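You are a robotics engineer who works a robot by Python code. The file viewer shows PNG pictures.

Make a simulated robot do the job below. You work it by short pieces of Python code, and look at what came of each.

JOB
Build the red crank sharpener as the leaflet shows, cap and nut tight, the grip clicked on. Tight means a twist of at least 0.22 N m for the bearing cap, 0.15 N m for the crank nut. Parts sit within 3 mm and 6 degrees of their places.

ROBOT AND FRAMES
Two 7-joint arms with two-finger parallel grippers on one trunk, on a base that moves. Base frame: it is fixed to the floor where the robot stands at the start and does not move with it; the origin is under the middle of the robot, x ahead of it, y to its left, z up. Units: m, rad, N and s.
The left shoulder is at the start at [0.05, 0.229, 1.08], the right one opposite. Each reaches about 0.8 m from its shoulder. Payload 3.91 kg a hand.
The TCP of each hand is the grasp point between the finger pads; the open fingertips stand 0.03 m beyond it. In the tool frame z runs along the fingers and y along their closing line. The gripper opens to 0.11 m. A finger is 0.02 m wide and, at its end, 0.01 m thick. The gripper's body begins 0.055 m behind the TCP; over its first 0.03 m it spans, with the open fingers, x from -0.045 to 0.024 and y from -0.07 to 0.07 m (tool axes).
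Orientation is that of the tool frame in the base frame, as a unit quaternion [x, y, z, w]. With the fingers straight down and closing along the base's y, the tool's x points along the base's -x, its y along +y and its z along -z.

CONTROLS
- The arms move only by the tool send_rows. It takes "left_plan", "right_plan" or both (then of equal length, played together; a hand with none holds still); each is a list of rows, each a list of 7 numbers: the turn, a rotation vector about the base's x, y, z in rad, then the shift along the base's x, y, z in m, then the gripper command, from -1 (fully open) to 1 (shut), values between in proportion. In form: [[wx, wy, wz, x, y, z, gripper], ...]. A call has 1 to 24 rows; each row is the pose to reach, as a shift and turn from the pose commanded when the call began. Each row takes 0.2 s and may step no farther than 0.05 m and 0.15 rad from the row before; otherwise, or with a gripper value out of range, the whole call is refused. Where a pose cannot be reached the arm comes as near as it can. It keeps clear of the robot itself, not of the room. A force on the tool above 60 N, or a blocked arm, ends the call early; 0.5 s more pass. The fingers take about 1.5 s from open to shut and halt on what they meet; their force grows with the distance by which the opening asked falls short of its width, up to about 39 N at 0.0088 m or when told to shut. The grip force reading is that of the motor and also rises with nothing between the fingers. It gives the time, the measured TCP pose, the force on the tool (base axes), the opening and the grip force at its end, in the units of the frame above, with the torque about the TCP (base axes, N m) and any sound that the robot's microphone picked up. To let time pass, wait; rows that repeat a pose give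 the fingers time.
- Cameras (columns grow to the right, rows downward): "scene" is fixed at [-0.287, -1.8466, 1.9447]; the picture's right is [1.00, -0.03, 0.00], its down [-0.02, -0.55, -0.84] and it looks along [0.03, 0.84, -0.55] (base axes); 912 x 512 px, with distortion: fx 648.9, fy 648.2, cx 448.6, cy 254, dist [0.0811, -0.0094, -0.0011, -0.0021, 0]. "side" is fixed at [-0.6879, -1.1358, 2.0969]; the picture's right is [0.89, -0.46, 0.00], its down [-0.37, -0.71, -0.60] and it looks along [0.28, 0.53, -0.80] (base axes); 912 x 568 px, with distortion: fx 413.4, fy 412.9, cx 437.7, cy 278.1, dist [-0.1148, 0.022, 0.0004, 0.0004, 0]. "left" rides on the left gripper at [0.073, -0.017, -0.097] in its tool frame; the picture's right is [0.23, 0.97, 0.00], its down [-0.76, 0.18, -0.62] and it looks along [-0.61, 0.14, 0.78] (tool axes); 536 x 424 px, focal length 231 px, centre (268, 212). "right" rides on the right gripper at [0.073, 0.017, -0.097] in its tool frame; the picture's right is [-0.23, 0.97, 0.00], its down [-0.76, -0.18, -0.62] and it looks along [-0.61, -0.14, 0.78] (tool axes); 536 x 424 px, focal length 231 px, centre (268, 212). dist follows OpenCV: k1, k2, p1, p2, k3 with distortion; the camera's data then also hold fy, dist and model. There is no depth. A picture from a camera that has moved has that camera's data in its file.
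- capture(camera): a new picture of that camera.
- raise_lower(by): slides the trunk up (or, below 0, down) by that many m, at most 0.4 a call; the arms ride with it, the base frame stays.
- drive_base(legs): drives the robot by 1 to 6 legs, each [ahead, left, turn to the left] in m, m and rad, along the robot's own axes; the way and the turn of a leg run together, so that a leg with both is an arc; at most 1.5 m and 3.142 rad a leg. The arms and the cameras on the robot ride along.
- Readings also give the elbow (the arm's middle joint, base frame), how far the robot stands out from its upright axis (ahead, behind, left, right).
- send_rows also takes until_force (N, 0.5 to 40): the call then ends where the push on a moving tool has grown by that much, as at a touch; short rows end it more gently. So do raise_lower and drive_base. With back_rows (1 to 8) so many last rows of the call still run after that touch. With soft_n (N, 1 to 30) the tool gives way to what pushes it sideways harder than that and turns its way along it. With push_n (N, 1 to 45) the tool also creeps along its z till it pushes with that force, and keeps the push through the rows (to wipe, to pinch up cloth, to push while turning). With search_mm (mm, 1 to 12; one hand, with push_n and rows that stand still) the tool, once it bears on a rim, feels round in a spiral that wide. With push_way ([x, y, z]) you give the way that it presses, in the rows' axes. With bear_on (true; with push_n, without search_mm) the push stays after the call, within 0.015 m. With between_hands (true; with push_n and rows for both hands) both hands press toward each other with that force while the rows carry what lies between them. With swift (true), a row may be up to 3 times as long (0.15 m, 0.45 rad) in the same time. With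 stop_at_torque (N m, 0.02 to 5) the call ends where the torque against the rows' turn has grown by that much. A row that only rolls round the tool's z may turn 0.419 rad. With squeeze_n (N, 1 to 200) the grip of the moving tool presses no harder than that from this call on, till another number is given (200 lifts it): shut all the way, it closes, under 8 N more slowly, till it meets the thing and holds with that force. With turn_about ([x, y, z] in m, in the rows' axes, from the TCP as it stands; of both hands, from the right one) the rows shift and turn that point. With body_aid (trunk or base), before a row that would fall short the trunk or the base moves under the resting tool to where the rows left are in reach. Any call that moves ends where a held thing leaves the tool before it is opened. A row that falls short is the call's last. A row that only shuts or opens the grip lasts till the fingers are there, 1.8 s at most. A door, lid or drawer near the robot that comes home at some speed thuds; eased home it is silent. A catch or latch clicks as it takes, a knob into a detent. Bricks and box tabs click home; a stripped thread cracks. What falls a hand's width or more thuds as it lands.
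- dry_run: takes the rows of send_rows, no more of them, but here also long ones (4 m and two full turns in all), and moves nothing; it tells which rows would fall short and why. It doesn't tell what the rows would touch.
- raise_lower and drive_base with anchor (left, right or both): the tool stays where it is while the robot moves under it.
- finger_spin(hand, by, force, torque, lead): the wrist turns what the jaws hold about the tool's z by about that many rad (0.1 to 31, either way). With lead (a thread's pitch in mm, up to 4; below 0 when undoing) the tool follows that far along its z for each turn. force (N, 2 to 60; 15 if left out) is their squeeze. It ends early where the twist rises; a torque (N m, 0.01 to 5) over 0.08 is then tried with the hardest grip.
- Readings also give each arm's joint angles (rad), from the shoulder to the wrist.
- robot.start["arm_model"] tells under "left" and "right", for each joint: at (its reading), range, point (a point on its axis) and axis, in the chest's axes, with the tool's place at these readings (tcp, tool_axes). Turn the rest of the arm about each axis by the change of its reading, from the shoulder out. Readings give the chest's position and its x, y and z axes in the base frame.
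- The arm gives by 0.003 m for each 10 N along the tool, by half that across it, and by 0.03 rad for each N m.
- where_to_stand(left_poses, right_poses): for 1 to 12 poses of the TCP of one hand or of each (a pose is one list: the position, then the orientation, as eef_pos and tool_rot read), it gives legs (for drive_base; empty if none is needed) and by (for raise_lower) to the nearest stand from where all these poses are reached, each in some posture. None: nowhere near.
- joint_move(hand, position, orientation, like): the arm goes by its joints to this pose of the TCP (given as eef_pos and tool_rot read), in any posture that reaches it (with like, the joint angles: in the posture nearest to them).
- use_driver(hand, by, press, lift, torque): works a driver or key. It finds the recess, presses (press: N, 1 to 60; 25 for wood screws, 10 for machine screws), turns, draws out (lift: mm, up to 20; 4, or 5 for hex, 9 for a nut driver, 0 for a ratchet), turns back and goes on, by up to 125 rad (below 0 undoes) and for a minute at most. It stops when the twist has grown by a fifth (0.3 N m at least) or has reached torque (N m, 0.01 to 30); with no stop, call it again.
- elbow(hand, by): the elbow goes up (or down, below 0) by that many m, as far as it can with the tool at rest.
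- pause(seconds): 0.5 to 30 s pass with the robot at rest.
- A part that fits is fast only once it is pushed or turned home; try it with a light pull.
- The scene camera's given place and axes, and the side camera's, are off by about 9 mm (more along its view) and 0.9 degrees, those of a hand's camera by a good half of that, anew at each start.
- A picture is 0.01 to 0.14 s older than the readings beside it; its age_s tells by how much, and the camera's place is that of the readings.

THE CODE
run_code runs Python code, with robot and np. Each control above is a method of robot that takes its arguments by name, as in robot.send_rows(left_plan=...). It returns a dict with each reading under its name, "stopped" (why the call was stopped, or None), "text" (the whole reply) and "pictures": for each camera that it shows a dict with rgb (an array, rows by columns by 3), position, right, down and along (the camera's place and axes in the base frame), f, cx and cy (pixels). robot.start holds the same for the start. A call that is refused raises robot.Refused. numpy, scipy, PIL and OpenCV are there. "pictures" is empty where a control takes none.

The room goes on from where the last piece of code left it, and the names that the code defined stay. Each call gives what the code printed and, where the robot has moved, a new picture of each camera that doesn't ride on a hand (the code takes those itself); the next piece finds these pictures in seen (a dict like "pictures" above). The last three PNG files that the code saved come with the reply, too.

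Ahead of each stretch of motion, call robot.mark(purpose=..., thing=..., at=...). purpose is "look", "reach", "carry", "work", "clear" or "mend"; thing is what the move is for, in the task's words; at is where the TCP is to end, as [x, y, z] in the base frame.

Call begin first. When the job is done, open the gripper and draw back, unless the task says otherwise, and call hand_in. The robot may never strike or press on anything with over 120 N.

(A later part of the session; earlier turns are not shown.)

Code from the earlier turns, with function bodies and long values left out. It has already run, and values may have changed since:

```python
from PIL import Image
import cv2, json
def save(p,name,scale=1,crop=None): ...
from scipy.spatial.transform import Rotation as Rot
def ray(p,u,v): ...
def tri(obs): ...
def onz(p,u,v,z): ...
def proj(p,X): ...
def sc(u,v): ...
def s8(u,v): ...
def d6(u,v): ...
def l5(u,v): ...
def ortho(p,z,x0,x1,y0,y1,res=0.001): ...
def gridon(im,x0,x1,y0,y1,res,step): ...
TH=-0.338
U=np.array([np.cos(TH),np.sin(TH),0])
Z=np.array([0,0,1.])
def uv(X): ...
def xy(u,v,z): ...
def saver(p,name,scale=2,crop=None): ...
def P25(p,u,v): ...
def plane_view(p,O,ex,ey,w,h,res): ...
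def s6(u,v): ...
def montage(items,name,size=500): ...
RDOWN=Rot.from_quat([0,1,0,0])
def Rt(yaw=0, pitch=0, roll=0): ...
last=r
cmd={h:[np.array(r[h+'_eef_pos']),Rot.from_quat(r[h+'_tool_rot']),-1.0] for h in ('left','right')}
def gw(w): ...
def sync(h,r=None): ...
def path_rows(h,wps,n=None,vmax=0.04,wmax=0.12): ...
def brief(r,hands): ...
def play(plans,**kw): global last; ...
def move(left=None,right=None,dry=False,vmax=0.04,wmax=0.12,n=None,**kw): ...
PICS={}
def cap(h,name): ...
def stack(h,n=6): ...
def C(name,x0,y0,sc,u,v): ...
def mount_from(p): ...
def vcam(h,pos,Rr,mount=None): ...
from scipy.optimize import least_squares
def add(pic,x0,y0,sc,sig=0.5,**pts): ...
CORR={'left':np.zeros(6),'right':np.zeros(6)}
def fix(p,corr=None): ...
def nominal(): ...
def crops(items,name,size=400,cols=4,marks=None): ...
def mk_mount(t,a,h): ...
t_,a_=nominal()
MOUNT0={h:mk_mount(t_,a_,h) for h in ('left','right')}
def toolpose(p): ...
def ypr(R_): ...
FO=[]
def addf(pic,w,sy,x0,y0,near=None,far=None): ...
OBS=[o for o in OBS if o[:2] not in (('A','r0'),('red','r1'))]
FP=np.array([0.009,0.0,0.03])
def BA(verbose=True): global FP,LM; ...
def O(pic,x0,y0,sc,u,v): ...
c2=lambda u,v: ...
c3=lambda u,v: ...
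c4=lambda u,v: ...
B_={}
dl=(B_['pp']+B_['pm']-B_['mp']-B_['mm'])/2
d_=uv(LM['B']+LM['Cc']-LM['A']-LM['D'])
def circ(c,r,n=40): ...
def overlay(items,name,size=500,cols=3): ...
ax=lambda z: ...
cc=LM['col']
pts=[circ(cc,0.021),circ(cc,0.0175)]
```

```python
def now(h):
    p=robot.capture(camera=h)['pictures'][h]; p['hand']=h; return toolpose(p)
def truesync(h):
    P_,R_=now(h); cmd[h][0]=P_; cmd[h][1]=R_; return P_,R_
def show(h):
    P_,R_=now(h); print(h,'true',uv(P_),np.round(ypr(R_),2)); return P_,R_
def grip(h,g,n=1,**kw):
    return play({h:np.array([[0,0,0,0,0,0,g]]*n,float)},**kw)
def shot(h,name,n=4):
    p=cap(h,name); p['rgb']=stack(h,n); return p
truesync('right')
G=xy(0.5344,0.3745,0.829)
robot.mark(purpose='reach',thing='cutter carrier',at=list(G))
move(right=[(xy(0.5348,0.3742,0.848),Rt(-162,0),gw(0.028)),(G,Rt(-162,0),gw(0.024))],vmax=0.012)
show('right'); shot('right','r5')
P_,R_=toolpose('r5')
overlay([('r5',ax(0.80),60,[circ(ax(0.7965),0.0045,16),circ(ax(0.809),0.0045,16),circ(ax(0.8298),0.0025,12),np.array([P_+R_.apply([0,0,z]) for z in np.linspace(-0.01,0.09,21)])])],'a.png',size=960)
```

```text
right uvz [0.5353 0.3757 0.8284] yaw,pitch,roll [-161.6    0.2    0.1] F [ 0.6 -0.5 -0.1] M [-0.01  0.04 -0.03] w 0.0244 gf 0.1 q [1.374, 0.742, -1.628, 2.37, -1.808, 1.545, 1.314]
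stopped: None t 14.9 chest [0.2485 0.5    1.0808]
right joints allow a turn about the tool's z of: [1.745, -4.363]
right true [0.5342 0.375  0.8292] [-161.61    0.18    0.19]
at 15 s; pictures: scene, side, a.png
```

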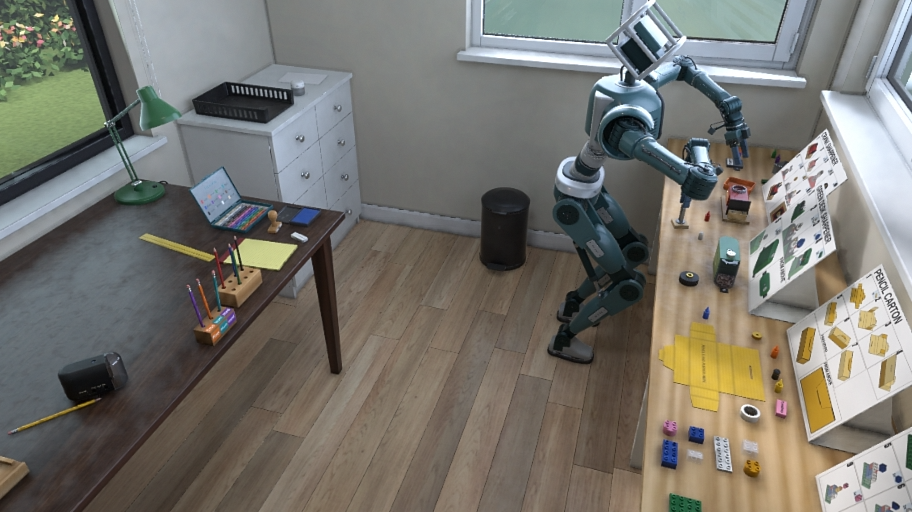

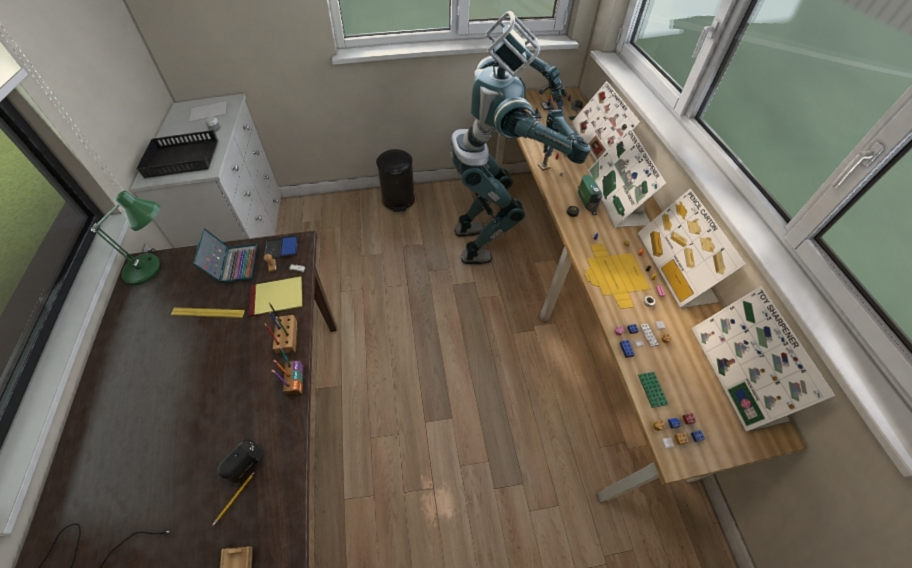

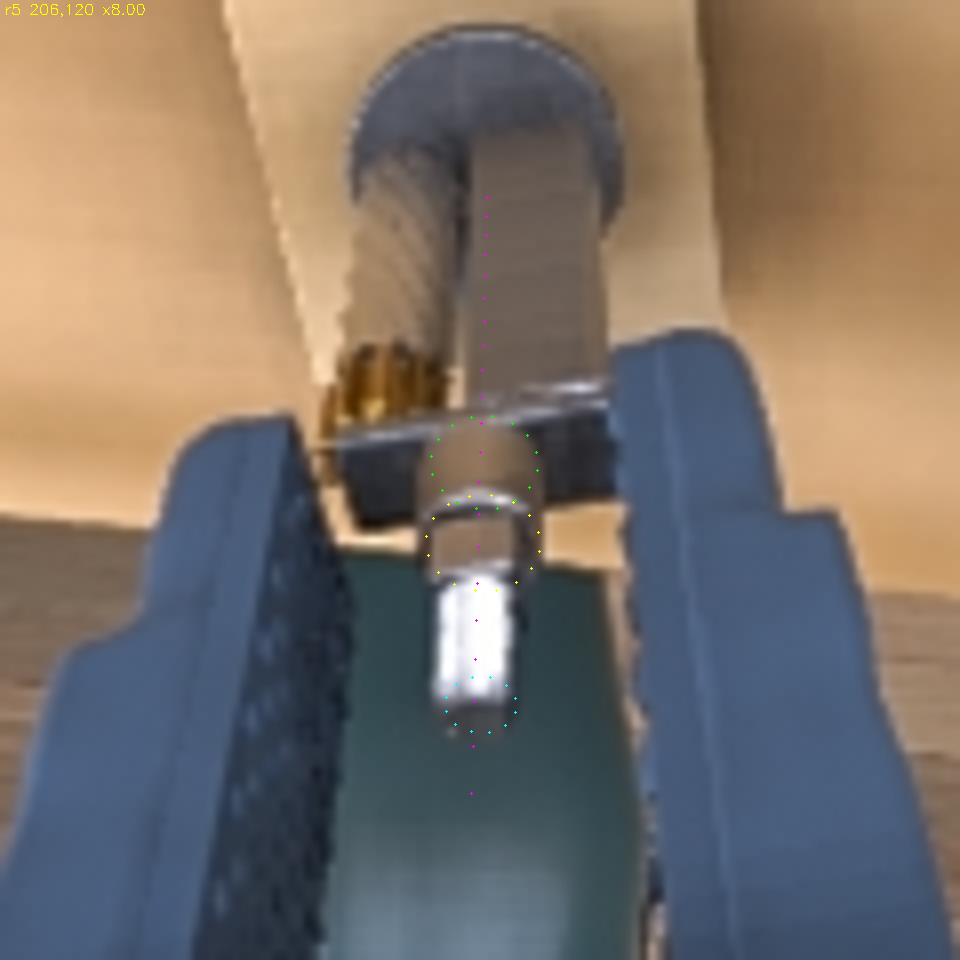

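```python
grip('right',1.0)
show('right'); shot('right','r6')
if 0.005<last['right_gripper_width']<0.013:
    robot.mark(purpose='carry',thing='cutter carrier',at=list(G+0.04*Z))
    move(right=[(cmd['right'][0]+0.04*Z,)],vmax=0.015)
    shot('right','r7'); show('right')
    crops([('r6',266,165,60),('r7',266,165,60)],'a.png',size=720)
```

```text
right uvz [0.5354 0.3758 0.8285] yaw,pitch,roll [-161.7    0.1    0.1] F [ 0.2 -0.6 -0.2] M [-0.03 -0.03  0.  ] w 0.0092 gf 39.0 q [1.374, 0.742, -1.628, 2.37, -1.808, 1.546, 1.314]
stopped: None t 15.6 chest [0.2483 0.5    1.0807]
right joints allow a turn about the tool's z of: [1.745, -4.363]
right true [0.5343 0.375  0.8293] [-161.61    0.16    0.19]
right uvz [0.5348 0.375  0.87  ] yaw,pitch,roll [-161.7    0.1    0.1] F [-0.8 -0.1 -0.4] M [0.   0.02 0.03] w 0.0092 gf 38.9 q [1.449, 0.744, -1.541, 2.396, -1.669, 1.604, 1.33]
stopped: None t 16.8 chest [0.2483 0.5    1.0807]
right joints allow a turn about the tool's z of: [1.571, -4.363]
right true [0.5332 0.3754 0.8695] [-161.74    0.1     0.12]
at 17 s; pictures: scene, side, a.png
```

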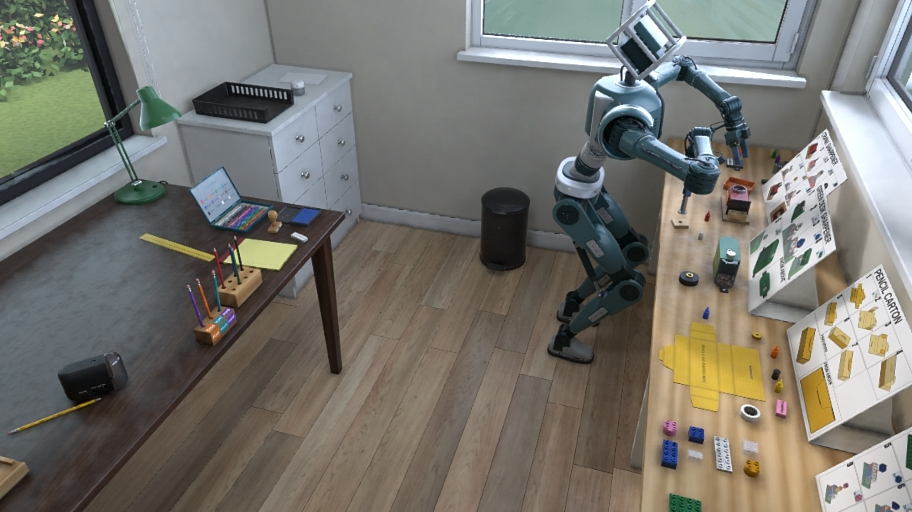

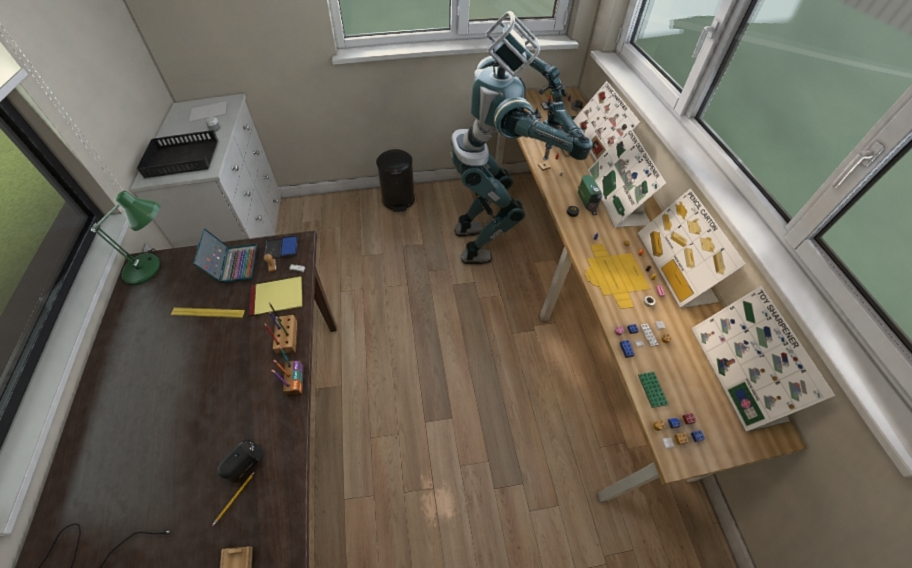

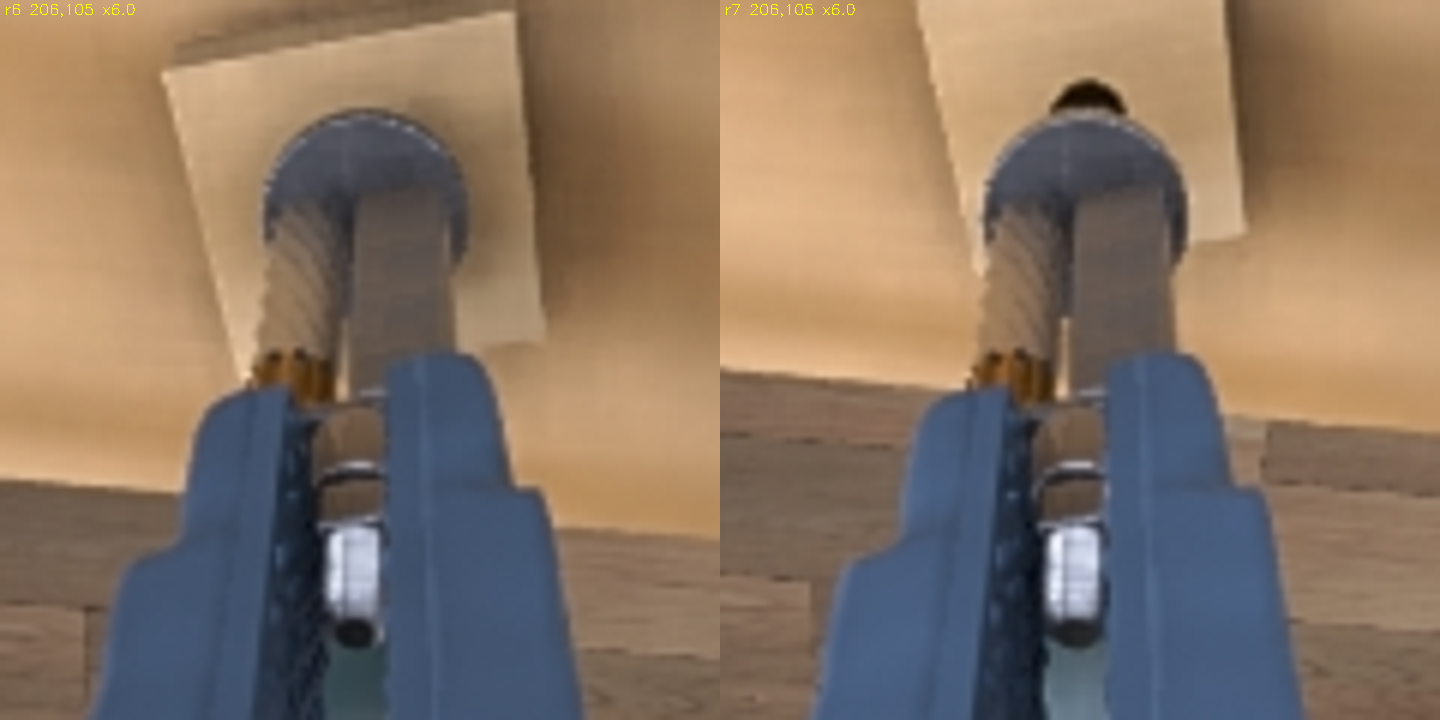

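```python
from scipy.ndimage import map_coordinates, gaussian_filter
from scipy.optimize import minimize
def samp(img,q): return map_coordinates(img,[q[:,1],q[:,0]],order=1,mode='nearest')
def fit_ring(names,c0,r0,feat,dr=0.003,fixz=False,arcs=None,fixr=False):
    F={n:fix(n) for n in names}; I={n:gaussian_filter(feat(PICS[n]['rgb'].astype(float)),0.5) for n in names}
    def sc_(x,ns):
        c=c0+x[:3]*1e-3*[1,1,0 if fixz else 1]; r_=r0+(0 if fixr else x[3]*1e-3); s=0
        for n in ns:
            m=samp(I[n],proj(F[n],circ(c,r_,120))); a=samp(I[n],proj(F[n],circ(c,r_-dr,120))); b=samp(I[n],proj(F[n],circ(c,r_+dr,120)))
            v=m-(a+b)/2
            if arcs and n in arcs: v=v[arcs[n]]
            s+=v.mean()
        return -s
    s=minimize(sc_,np.zeros(4),args=(names,),method='Nelder-Mead',options=dict(initial_simplex=np.vstack([np.zeros(4),np.eye(4)*1.0]),xatol=0.01,fatol=0.001))
    return c0+s.x[:3]*1e-3*[1,1,0 if fixz else 1],r0+(0 if fixr else s.x[3]*1e-3),s.fun
feat=lambda im: im[...,2]-0.3*im[...,0]
c,r_,f=fit_ring(['r1','r2','l1','l3'],LM['col']+0.002*Z,0.023,feat); print(uv(c),r_,f)
for n in ['r1','r2','l1','l3','l0']:
    c1,r1_,f=fit_ring([n],c,r_,feat,fixz=True); print(n,uv(c1),r1_,f)
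COL=c
overlay([(n,c,h,[circ(c,r_)]) for n,h in (('r1',28),('r2',28),('l1',30),('l3',48))],'b.png',size=700,cols=2)
p=PICS['l3']; im=(255*(p['rgb']/255)**0.6); saver(dict(rgb=im),'a.png',14,(20,115,100,170))
```

```text
[0.7269 0.5697 0.7973] 0.02265004859829602 -248.43805189351718
r1 [0.7271 0.5678 0.7973] 0.022539274829691838 -63.78032323689989
r2 [0.7271 0.5704 0.7973] 0.022723705573871582 -63.60010966352186
l1 [0.7265 0.57   0.7973] 0.02274248316646292 -81.46758702223055
l3 [0.7271 0.5699 0.7973] 0.022473525575107938 -76.09309071863736
l0 [0.7265 0.5692 0.7973] 0.022668890616786053 -23.802299026841126
at 17 s; pictures: b.png, a.png
```

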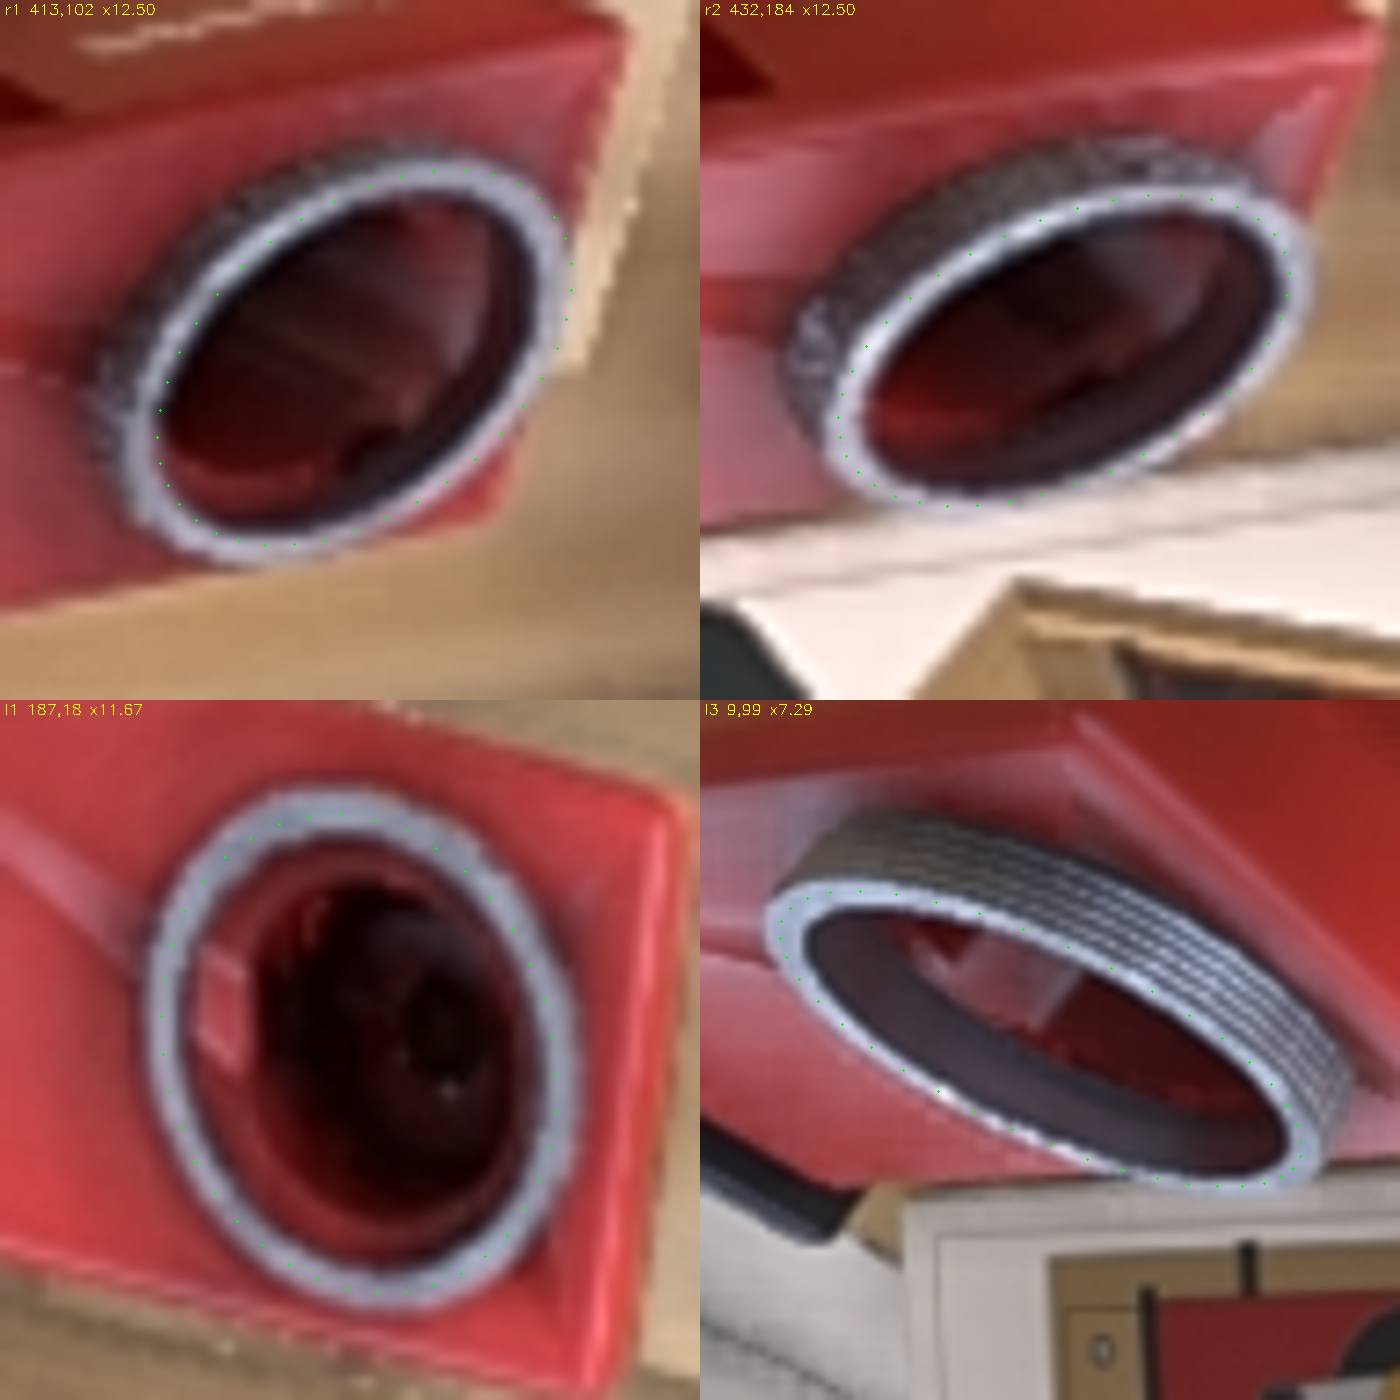

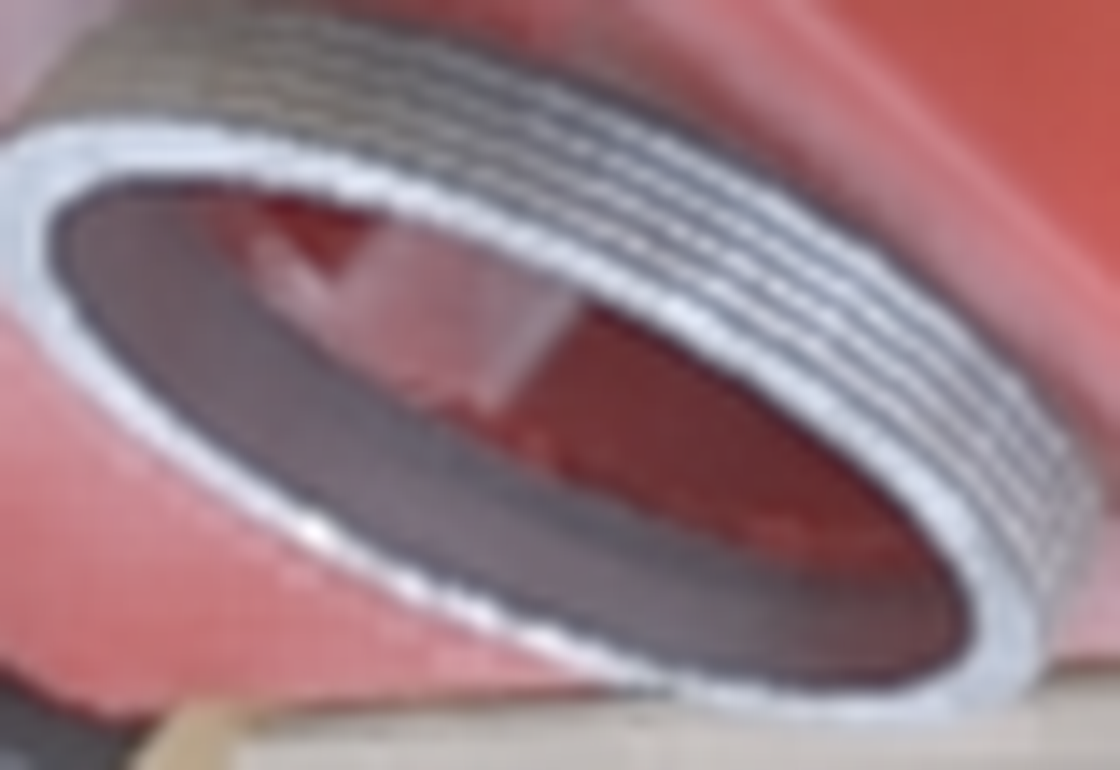

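```python
truesync('right')
T=COL.copy(); T[2]=0.922
Rw=[(xy(0.60,0.44,0.925),Rt(-95,0)),(xy(0.70,0.545,0.935),Rt(-15,0)),(T,Rt(4.3,0))]
d=move(right=Rw,dry=True,wmax=0.125)
if 'every row' in d['text']:
    robot.mark(purpose='carry',thing='cutter carrier',at=list(T))
    move(right=Rw,wmax=0.125)
    show('right'); shot('right','r8'); shot('left','l4')
    crops([('r8',266,135,60),('l4',60,175,60)],'a.png',size=780)
```

```text
29 rows: every row is in reach
right uvz [0.6238 0.4634 0.9281] yaw,pitch,roll [-74.9  -0.1   0.2] F [ 0.2 -0.5 -1. ] M [0.02 0.03 0.02] w 0.0092 gf 39.1 q [1.557, 0.403, -1.433, 1.93, -1.538, 1.696, -0.304]
stopped: None t 20.3 chest [0.2484 0.4999 1.0807]
right joints allow a turn about the tool's z of: [3.316, -2.618]
right uvz [0.7285 0.5695 0.922 ] yaw,pitch,roll [ 4.3  0.  -0.1] F [ 0.4  0.4 -0.2] M [-0.01 -0.03  0.01] w 0.0092 gf 38.5 q [1.576, -0.019, -1.475, 1.206, -1.6, 1.665, -1.991]
stopped: None t 23.4 chest [0.2484 0.5002 1.0807]
right joints allow a turn about the tool's z of: [5.061, -0.873]
right true [0.7284 0.5698 0.9222] [ 4.17 -0.05 -0.15]
at 23 s; pictures: scene, side, a.png
```

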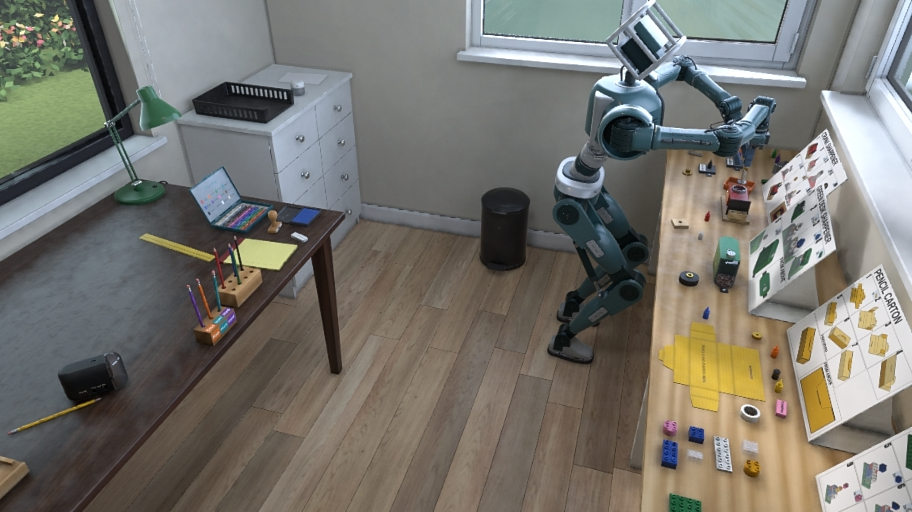

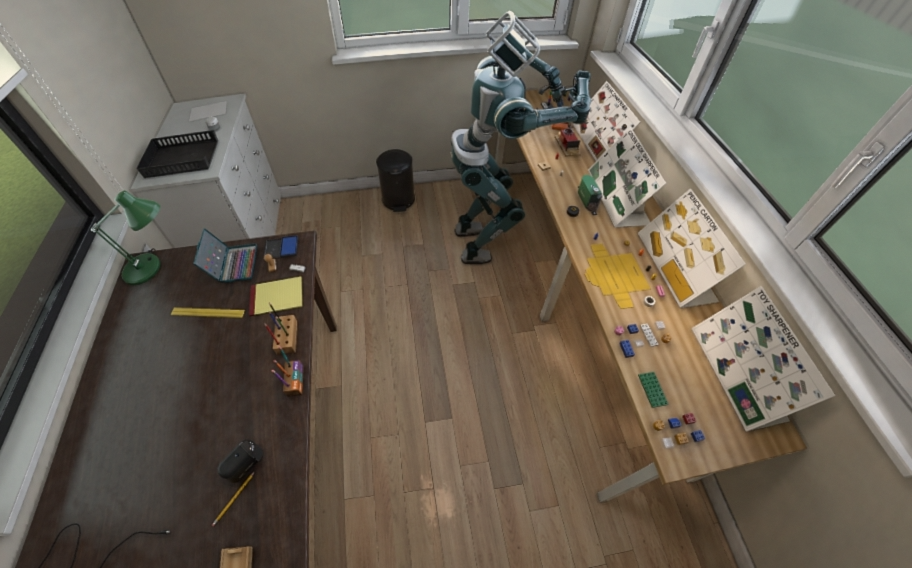

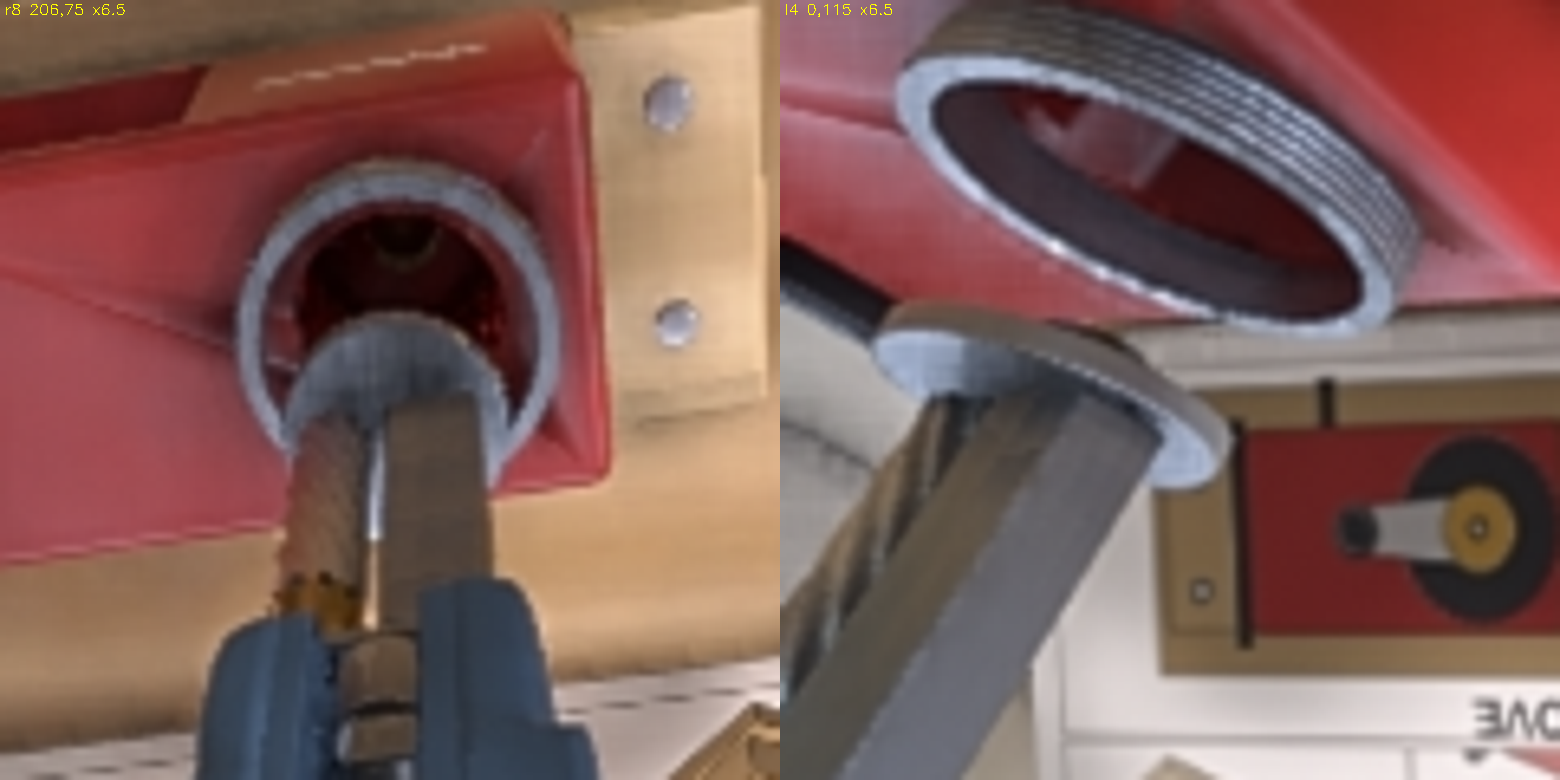

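```python
P6,R6=toolpose('r6'); P8,R8=toolpose('r8')
def held(X,a,b):
    Pa,Ra=toolpose(a); Pb,Rb=toolpose(b); return Pb+(Rb*Ra.inv()).apply(X-Pa)
disc=held(ax(0.731),'r6','r8'); print('disc',uv(disc),'tip',uv(held(ax(0.83),'r6','r8')))
arc=np.array([i for i in range(120) if not (-45<((i*3-np.degrees(TH)+180)%360-180)<45)])
c1,r1_,f=fit_ring(['r8'],COL,0.0226,feat,fixz=True,arcs={'r8':arc}); print('collar in r8',uv(c1),r1_)
pts=[circ(COL,0.0226),circ(disc,0.015),circ(disc-0.0035*Z,0.015),circ(COL-0.066*Z,0.006,16)]
overlay([('r8',(266,120),42,pts),('l4',(52,158),52,pts)],'a.png',size=780)
```

```text
disc [0.7282 0.5697 0.8238] tip [0.7285 0.5703 0.9228]
collar in r8 [0.7261 0.5699 0.7973] 0.022783435728828214
at 23 s; pictures: a.png
```

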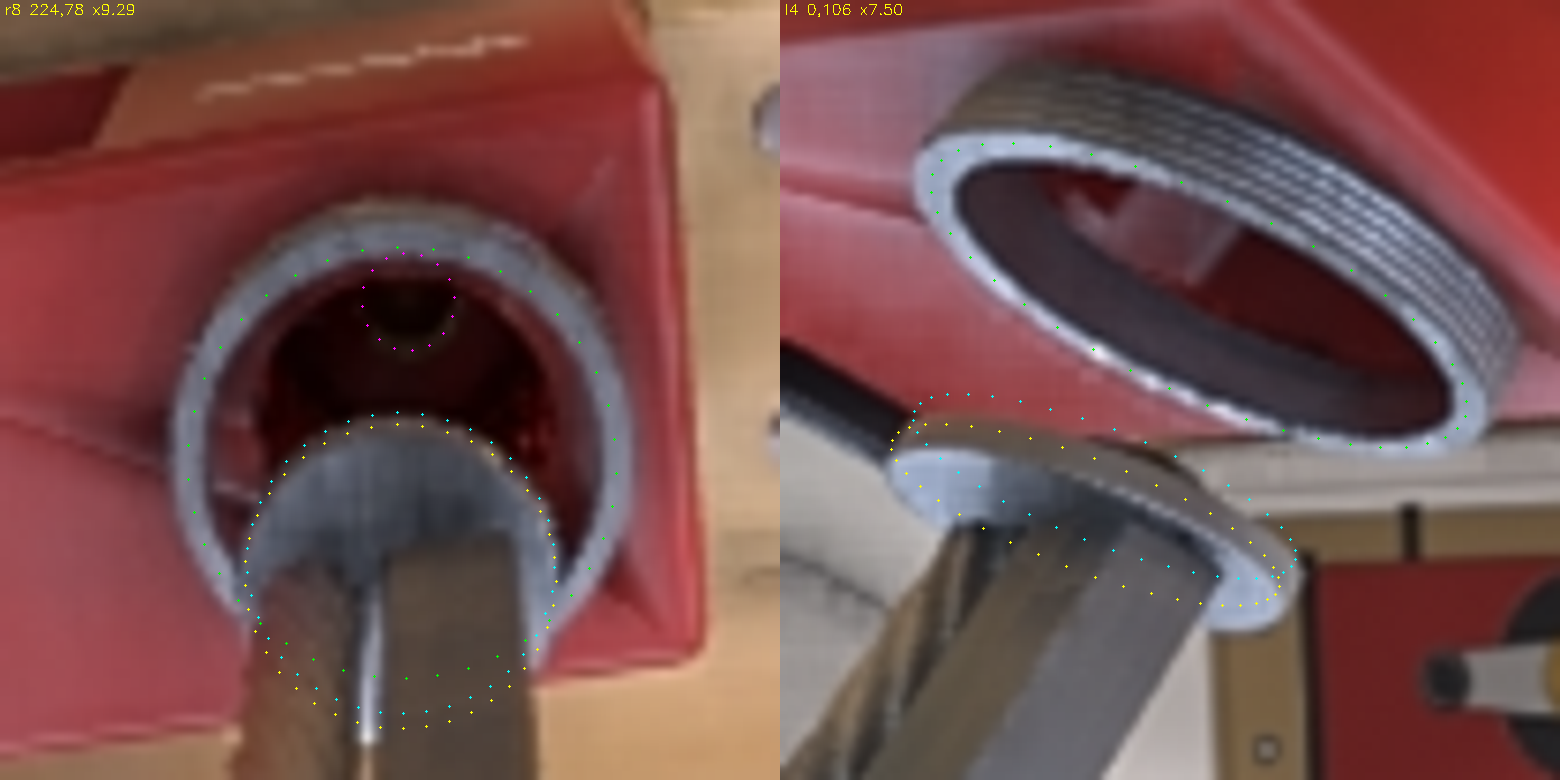

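```python
COL=xy(0.7265,0.5698,0.797)
truesync('right')
off=cmd['right'][0]-disc; off[2]=0; off+=-0.0004*U
def colz(z): return np.array([COL[0],COL[1],z])
robot.mark(purpose='carry',thing='cutter carrier',at=list(colz(0.832)+off))
move(right=[(colz(0.910)+off,Rt(4.3,0)),(colz(0.826)+off,Rt(4.3,0))],vmax=0.008,until_force=5)
show('right'); shot('right','r9'); shot('left','l5')
crops([('r9',266,165,60),('l5',60,150,60)],'a.png',size=780)
```

```text
right uvz [0.7258 0.5697 0.8358] yaw,pitch,roll [4.2 0.1 0.4] F [-0.6 -0.2  1.1] M [-0.04 -0.03 -0.02] w 0.0092 gf 39.8 q [1.44, -0.012, -1.569, 1.21, -1.691, 1.522, -1.993]
stopped: stopped in row 16 (right hand): the force on the tool changed by as much as was asked; the commanded pose now lies on the row's line, as far along as the tool got t 27.9 chest [0.2483 0.5    1.0807]
right joints allow a turn about the tool's z of: [5.061, -0.873]
stopped in row 16 (right hand): the force on the tool changed by as much as was asked; the commanded pose now lies on the row's line, as far along as the tool got
right true [0.7254 0.5696 0.8348] [ 4.19 -0.03  0.43]
at 28 s; pictures: scene, side, a.png
```

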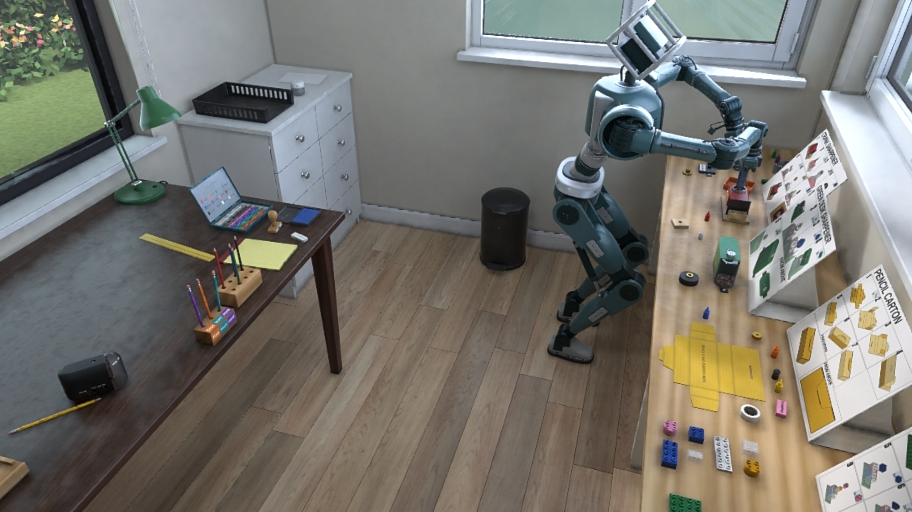

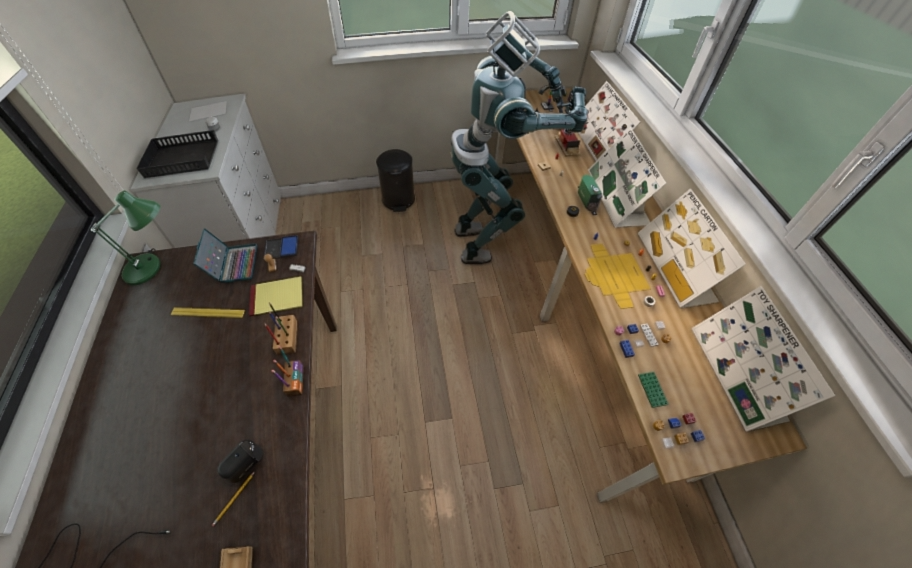

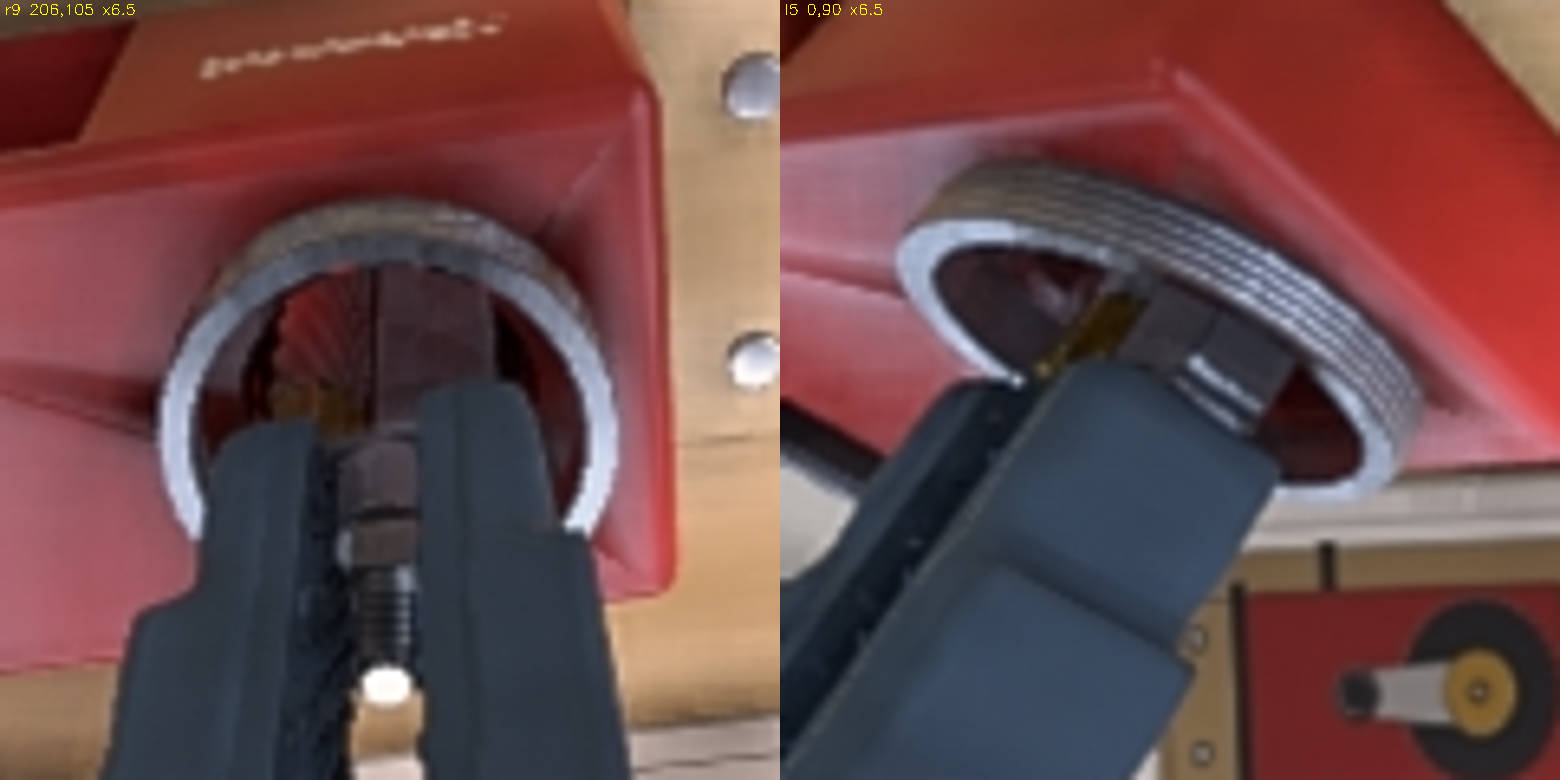

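```python
robot.mark(purpose='work',thing='cutter carrier',at=list(colz(0.833)))
play({'right':np.array([[0,0,0,0,0,0,1.0]]*6)},push_n=15)
show('right'); shot('right','r10'); shot('left','l6')
crops([('r10',266,165,60),('l6',60,150,60)],'a.png',size=780)
```

```text
right uvz [0.7256 0.5698 0.8358] yaw,pitch,roll [4.3 0.2 0.4] F [-0.5 -0.1 14.5] M [-0.07  0.04 -0.01] w 0.0092 gf 39.0 q [1.438, -0.012, -1.569, 1.208, -1.693, 1.52, -1.995]
stopped: None t 29.2 chest [0.2478 0.4977 1.0814]
right joints allow a turn about the tool's z of: [5.061, -0.873]
right true [0.7257 0.5705 0.8352] [4.08 0.08 0.38]
at 29 s; pictures: scene, side, a.png
```

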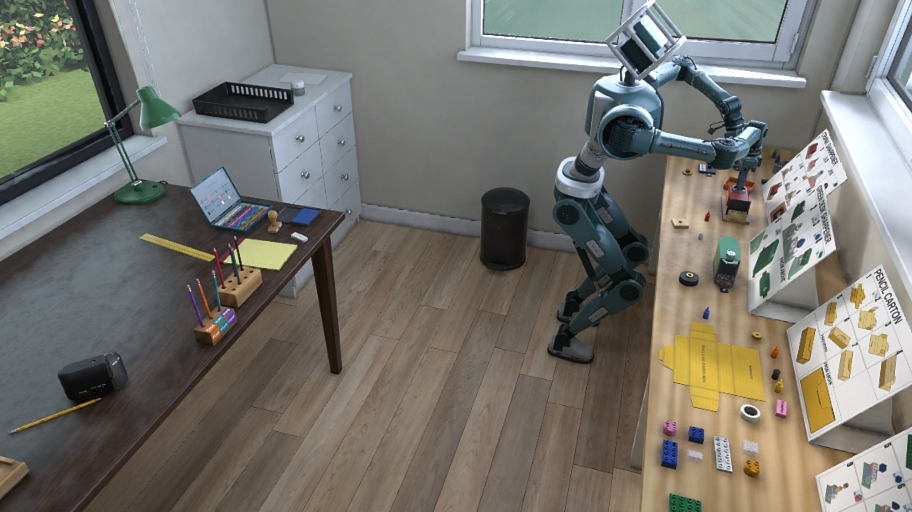

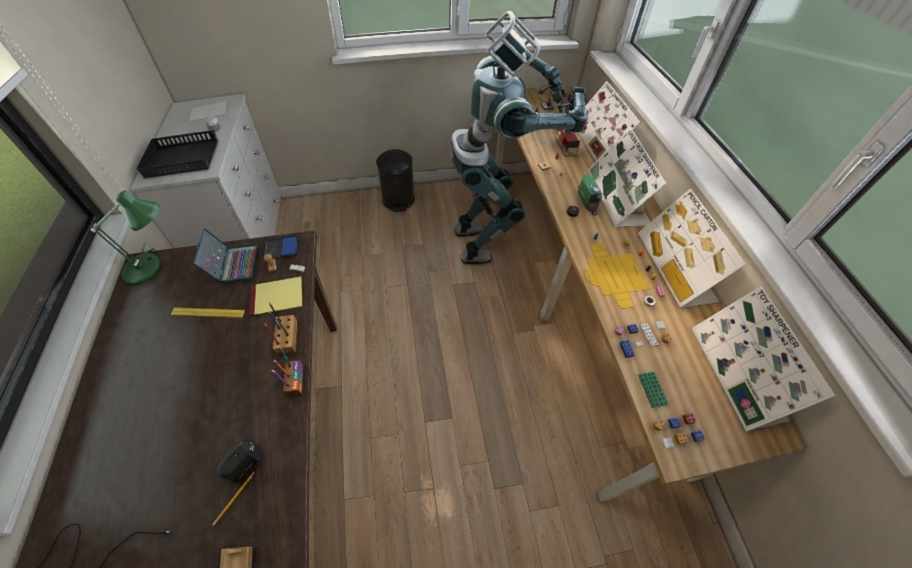

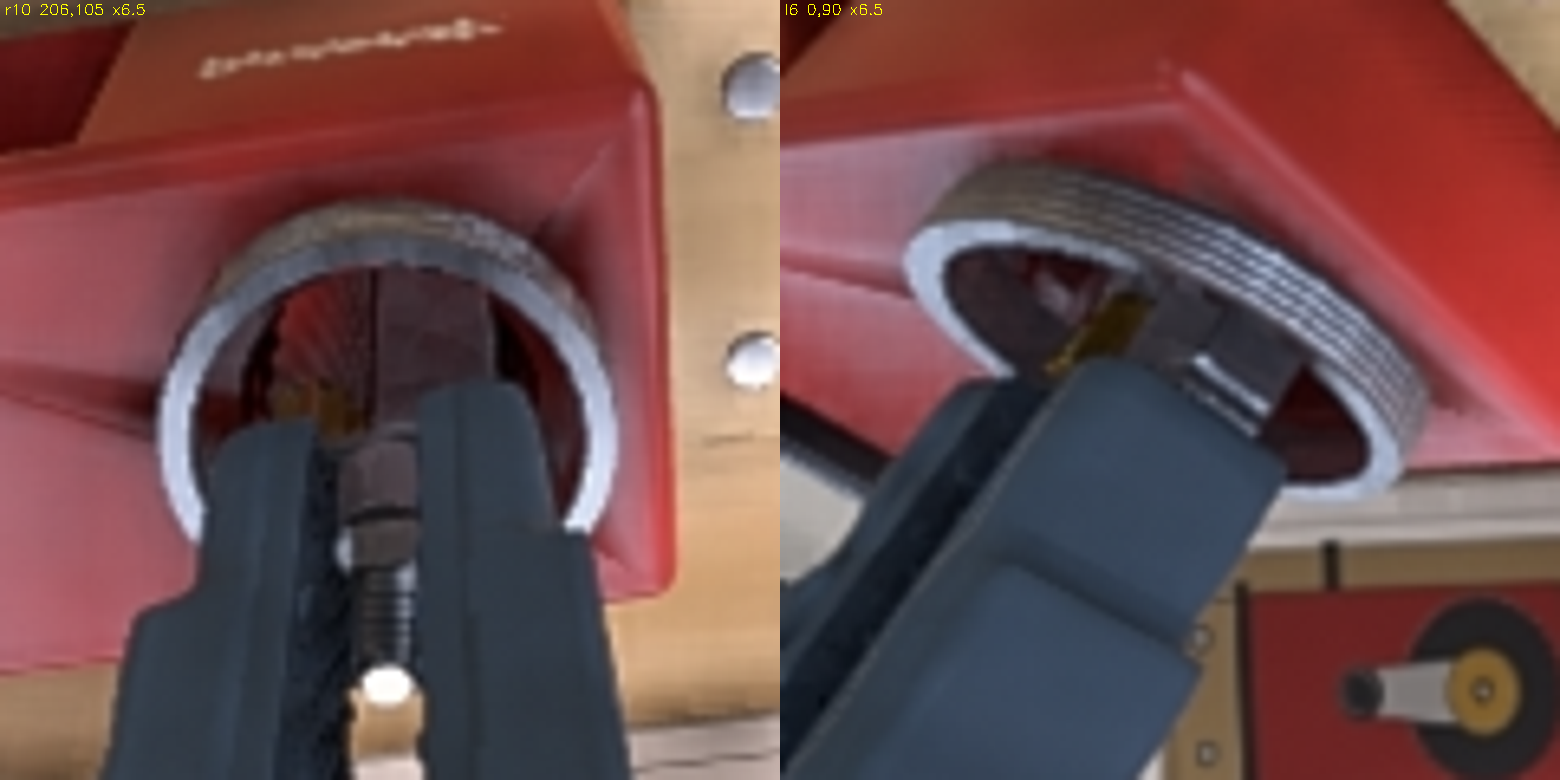

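```python
last=robot.pause(seconds=0.5); brief(last,['right'])
F0=last['right_ft_force'][2]
dz=max(F0,0)*0.0003+0.002
robot.mark(purpose='work',thing='cutter carrier',at=list(colz(0.837)))
play({'right':np.array([[0,0,0,0,0,dz*k,1.0] for k in (0.5,1,1,1)])})
show('right'); shot('right','r11'); shot('left','l7')
crops([('r11',266,165,60),('l7',60,150,60)],'a.png',size=780)
```

```text
right uvz [0.7256 0.5698 0.8358] yaw,pitch,roll [4.3 0.2 0.4] F [-1.   0.1 14. ] M [-0.1   0.06 -0.01] w 0.0092 gf 38.9 q [1.438, -0.012, -1.569, 1.208, -1.693, 1.52, -1.995]
stopped: None t 29.7 chest [0.2478 0.4977 1.0814]
right uvz [0.7258 0.5698 0.8358] yaw,pitch,roll [4.2 0.1 0.4] F [0.5 0.3 2.2] M [ 0.04 -0.04  0.02] w 0.0092 gf 39.1 q [1.44, -0.012, -1.569, 1.21, -1.691, 1.52, -1.991]
stopped: None t 30.6 chest [0.2477 0.4989 1.0802]
right joints allow a turn about the tool's z of: [5.061, -0.873]
right true [0.7259 0.5706 0.8353] [4.07 0.01 0.35]
at 31 s; pictures: scene, side, a.png
```

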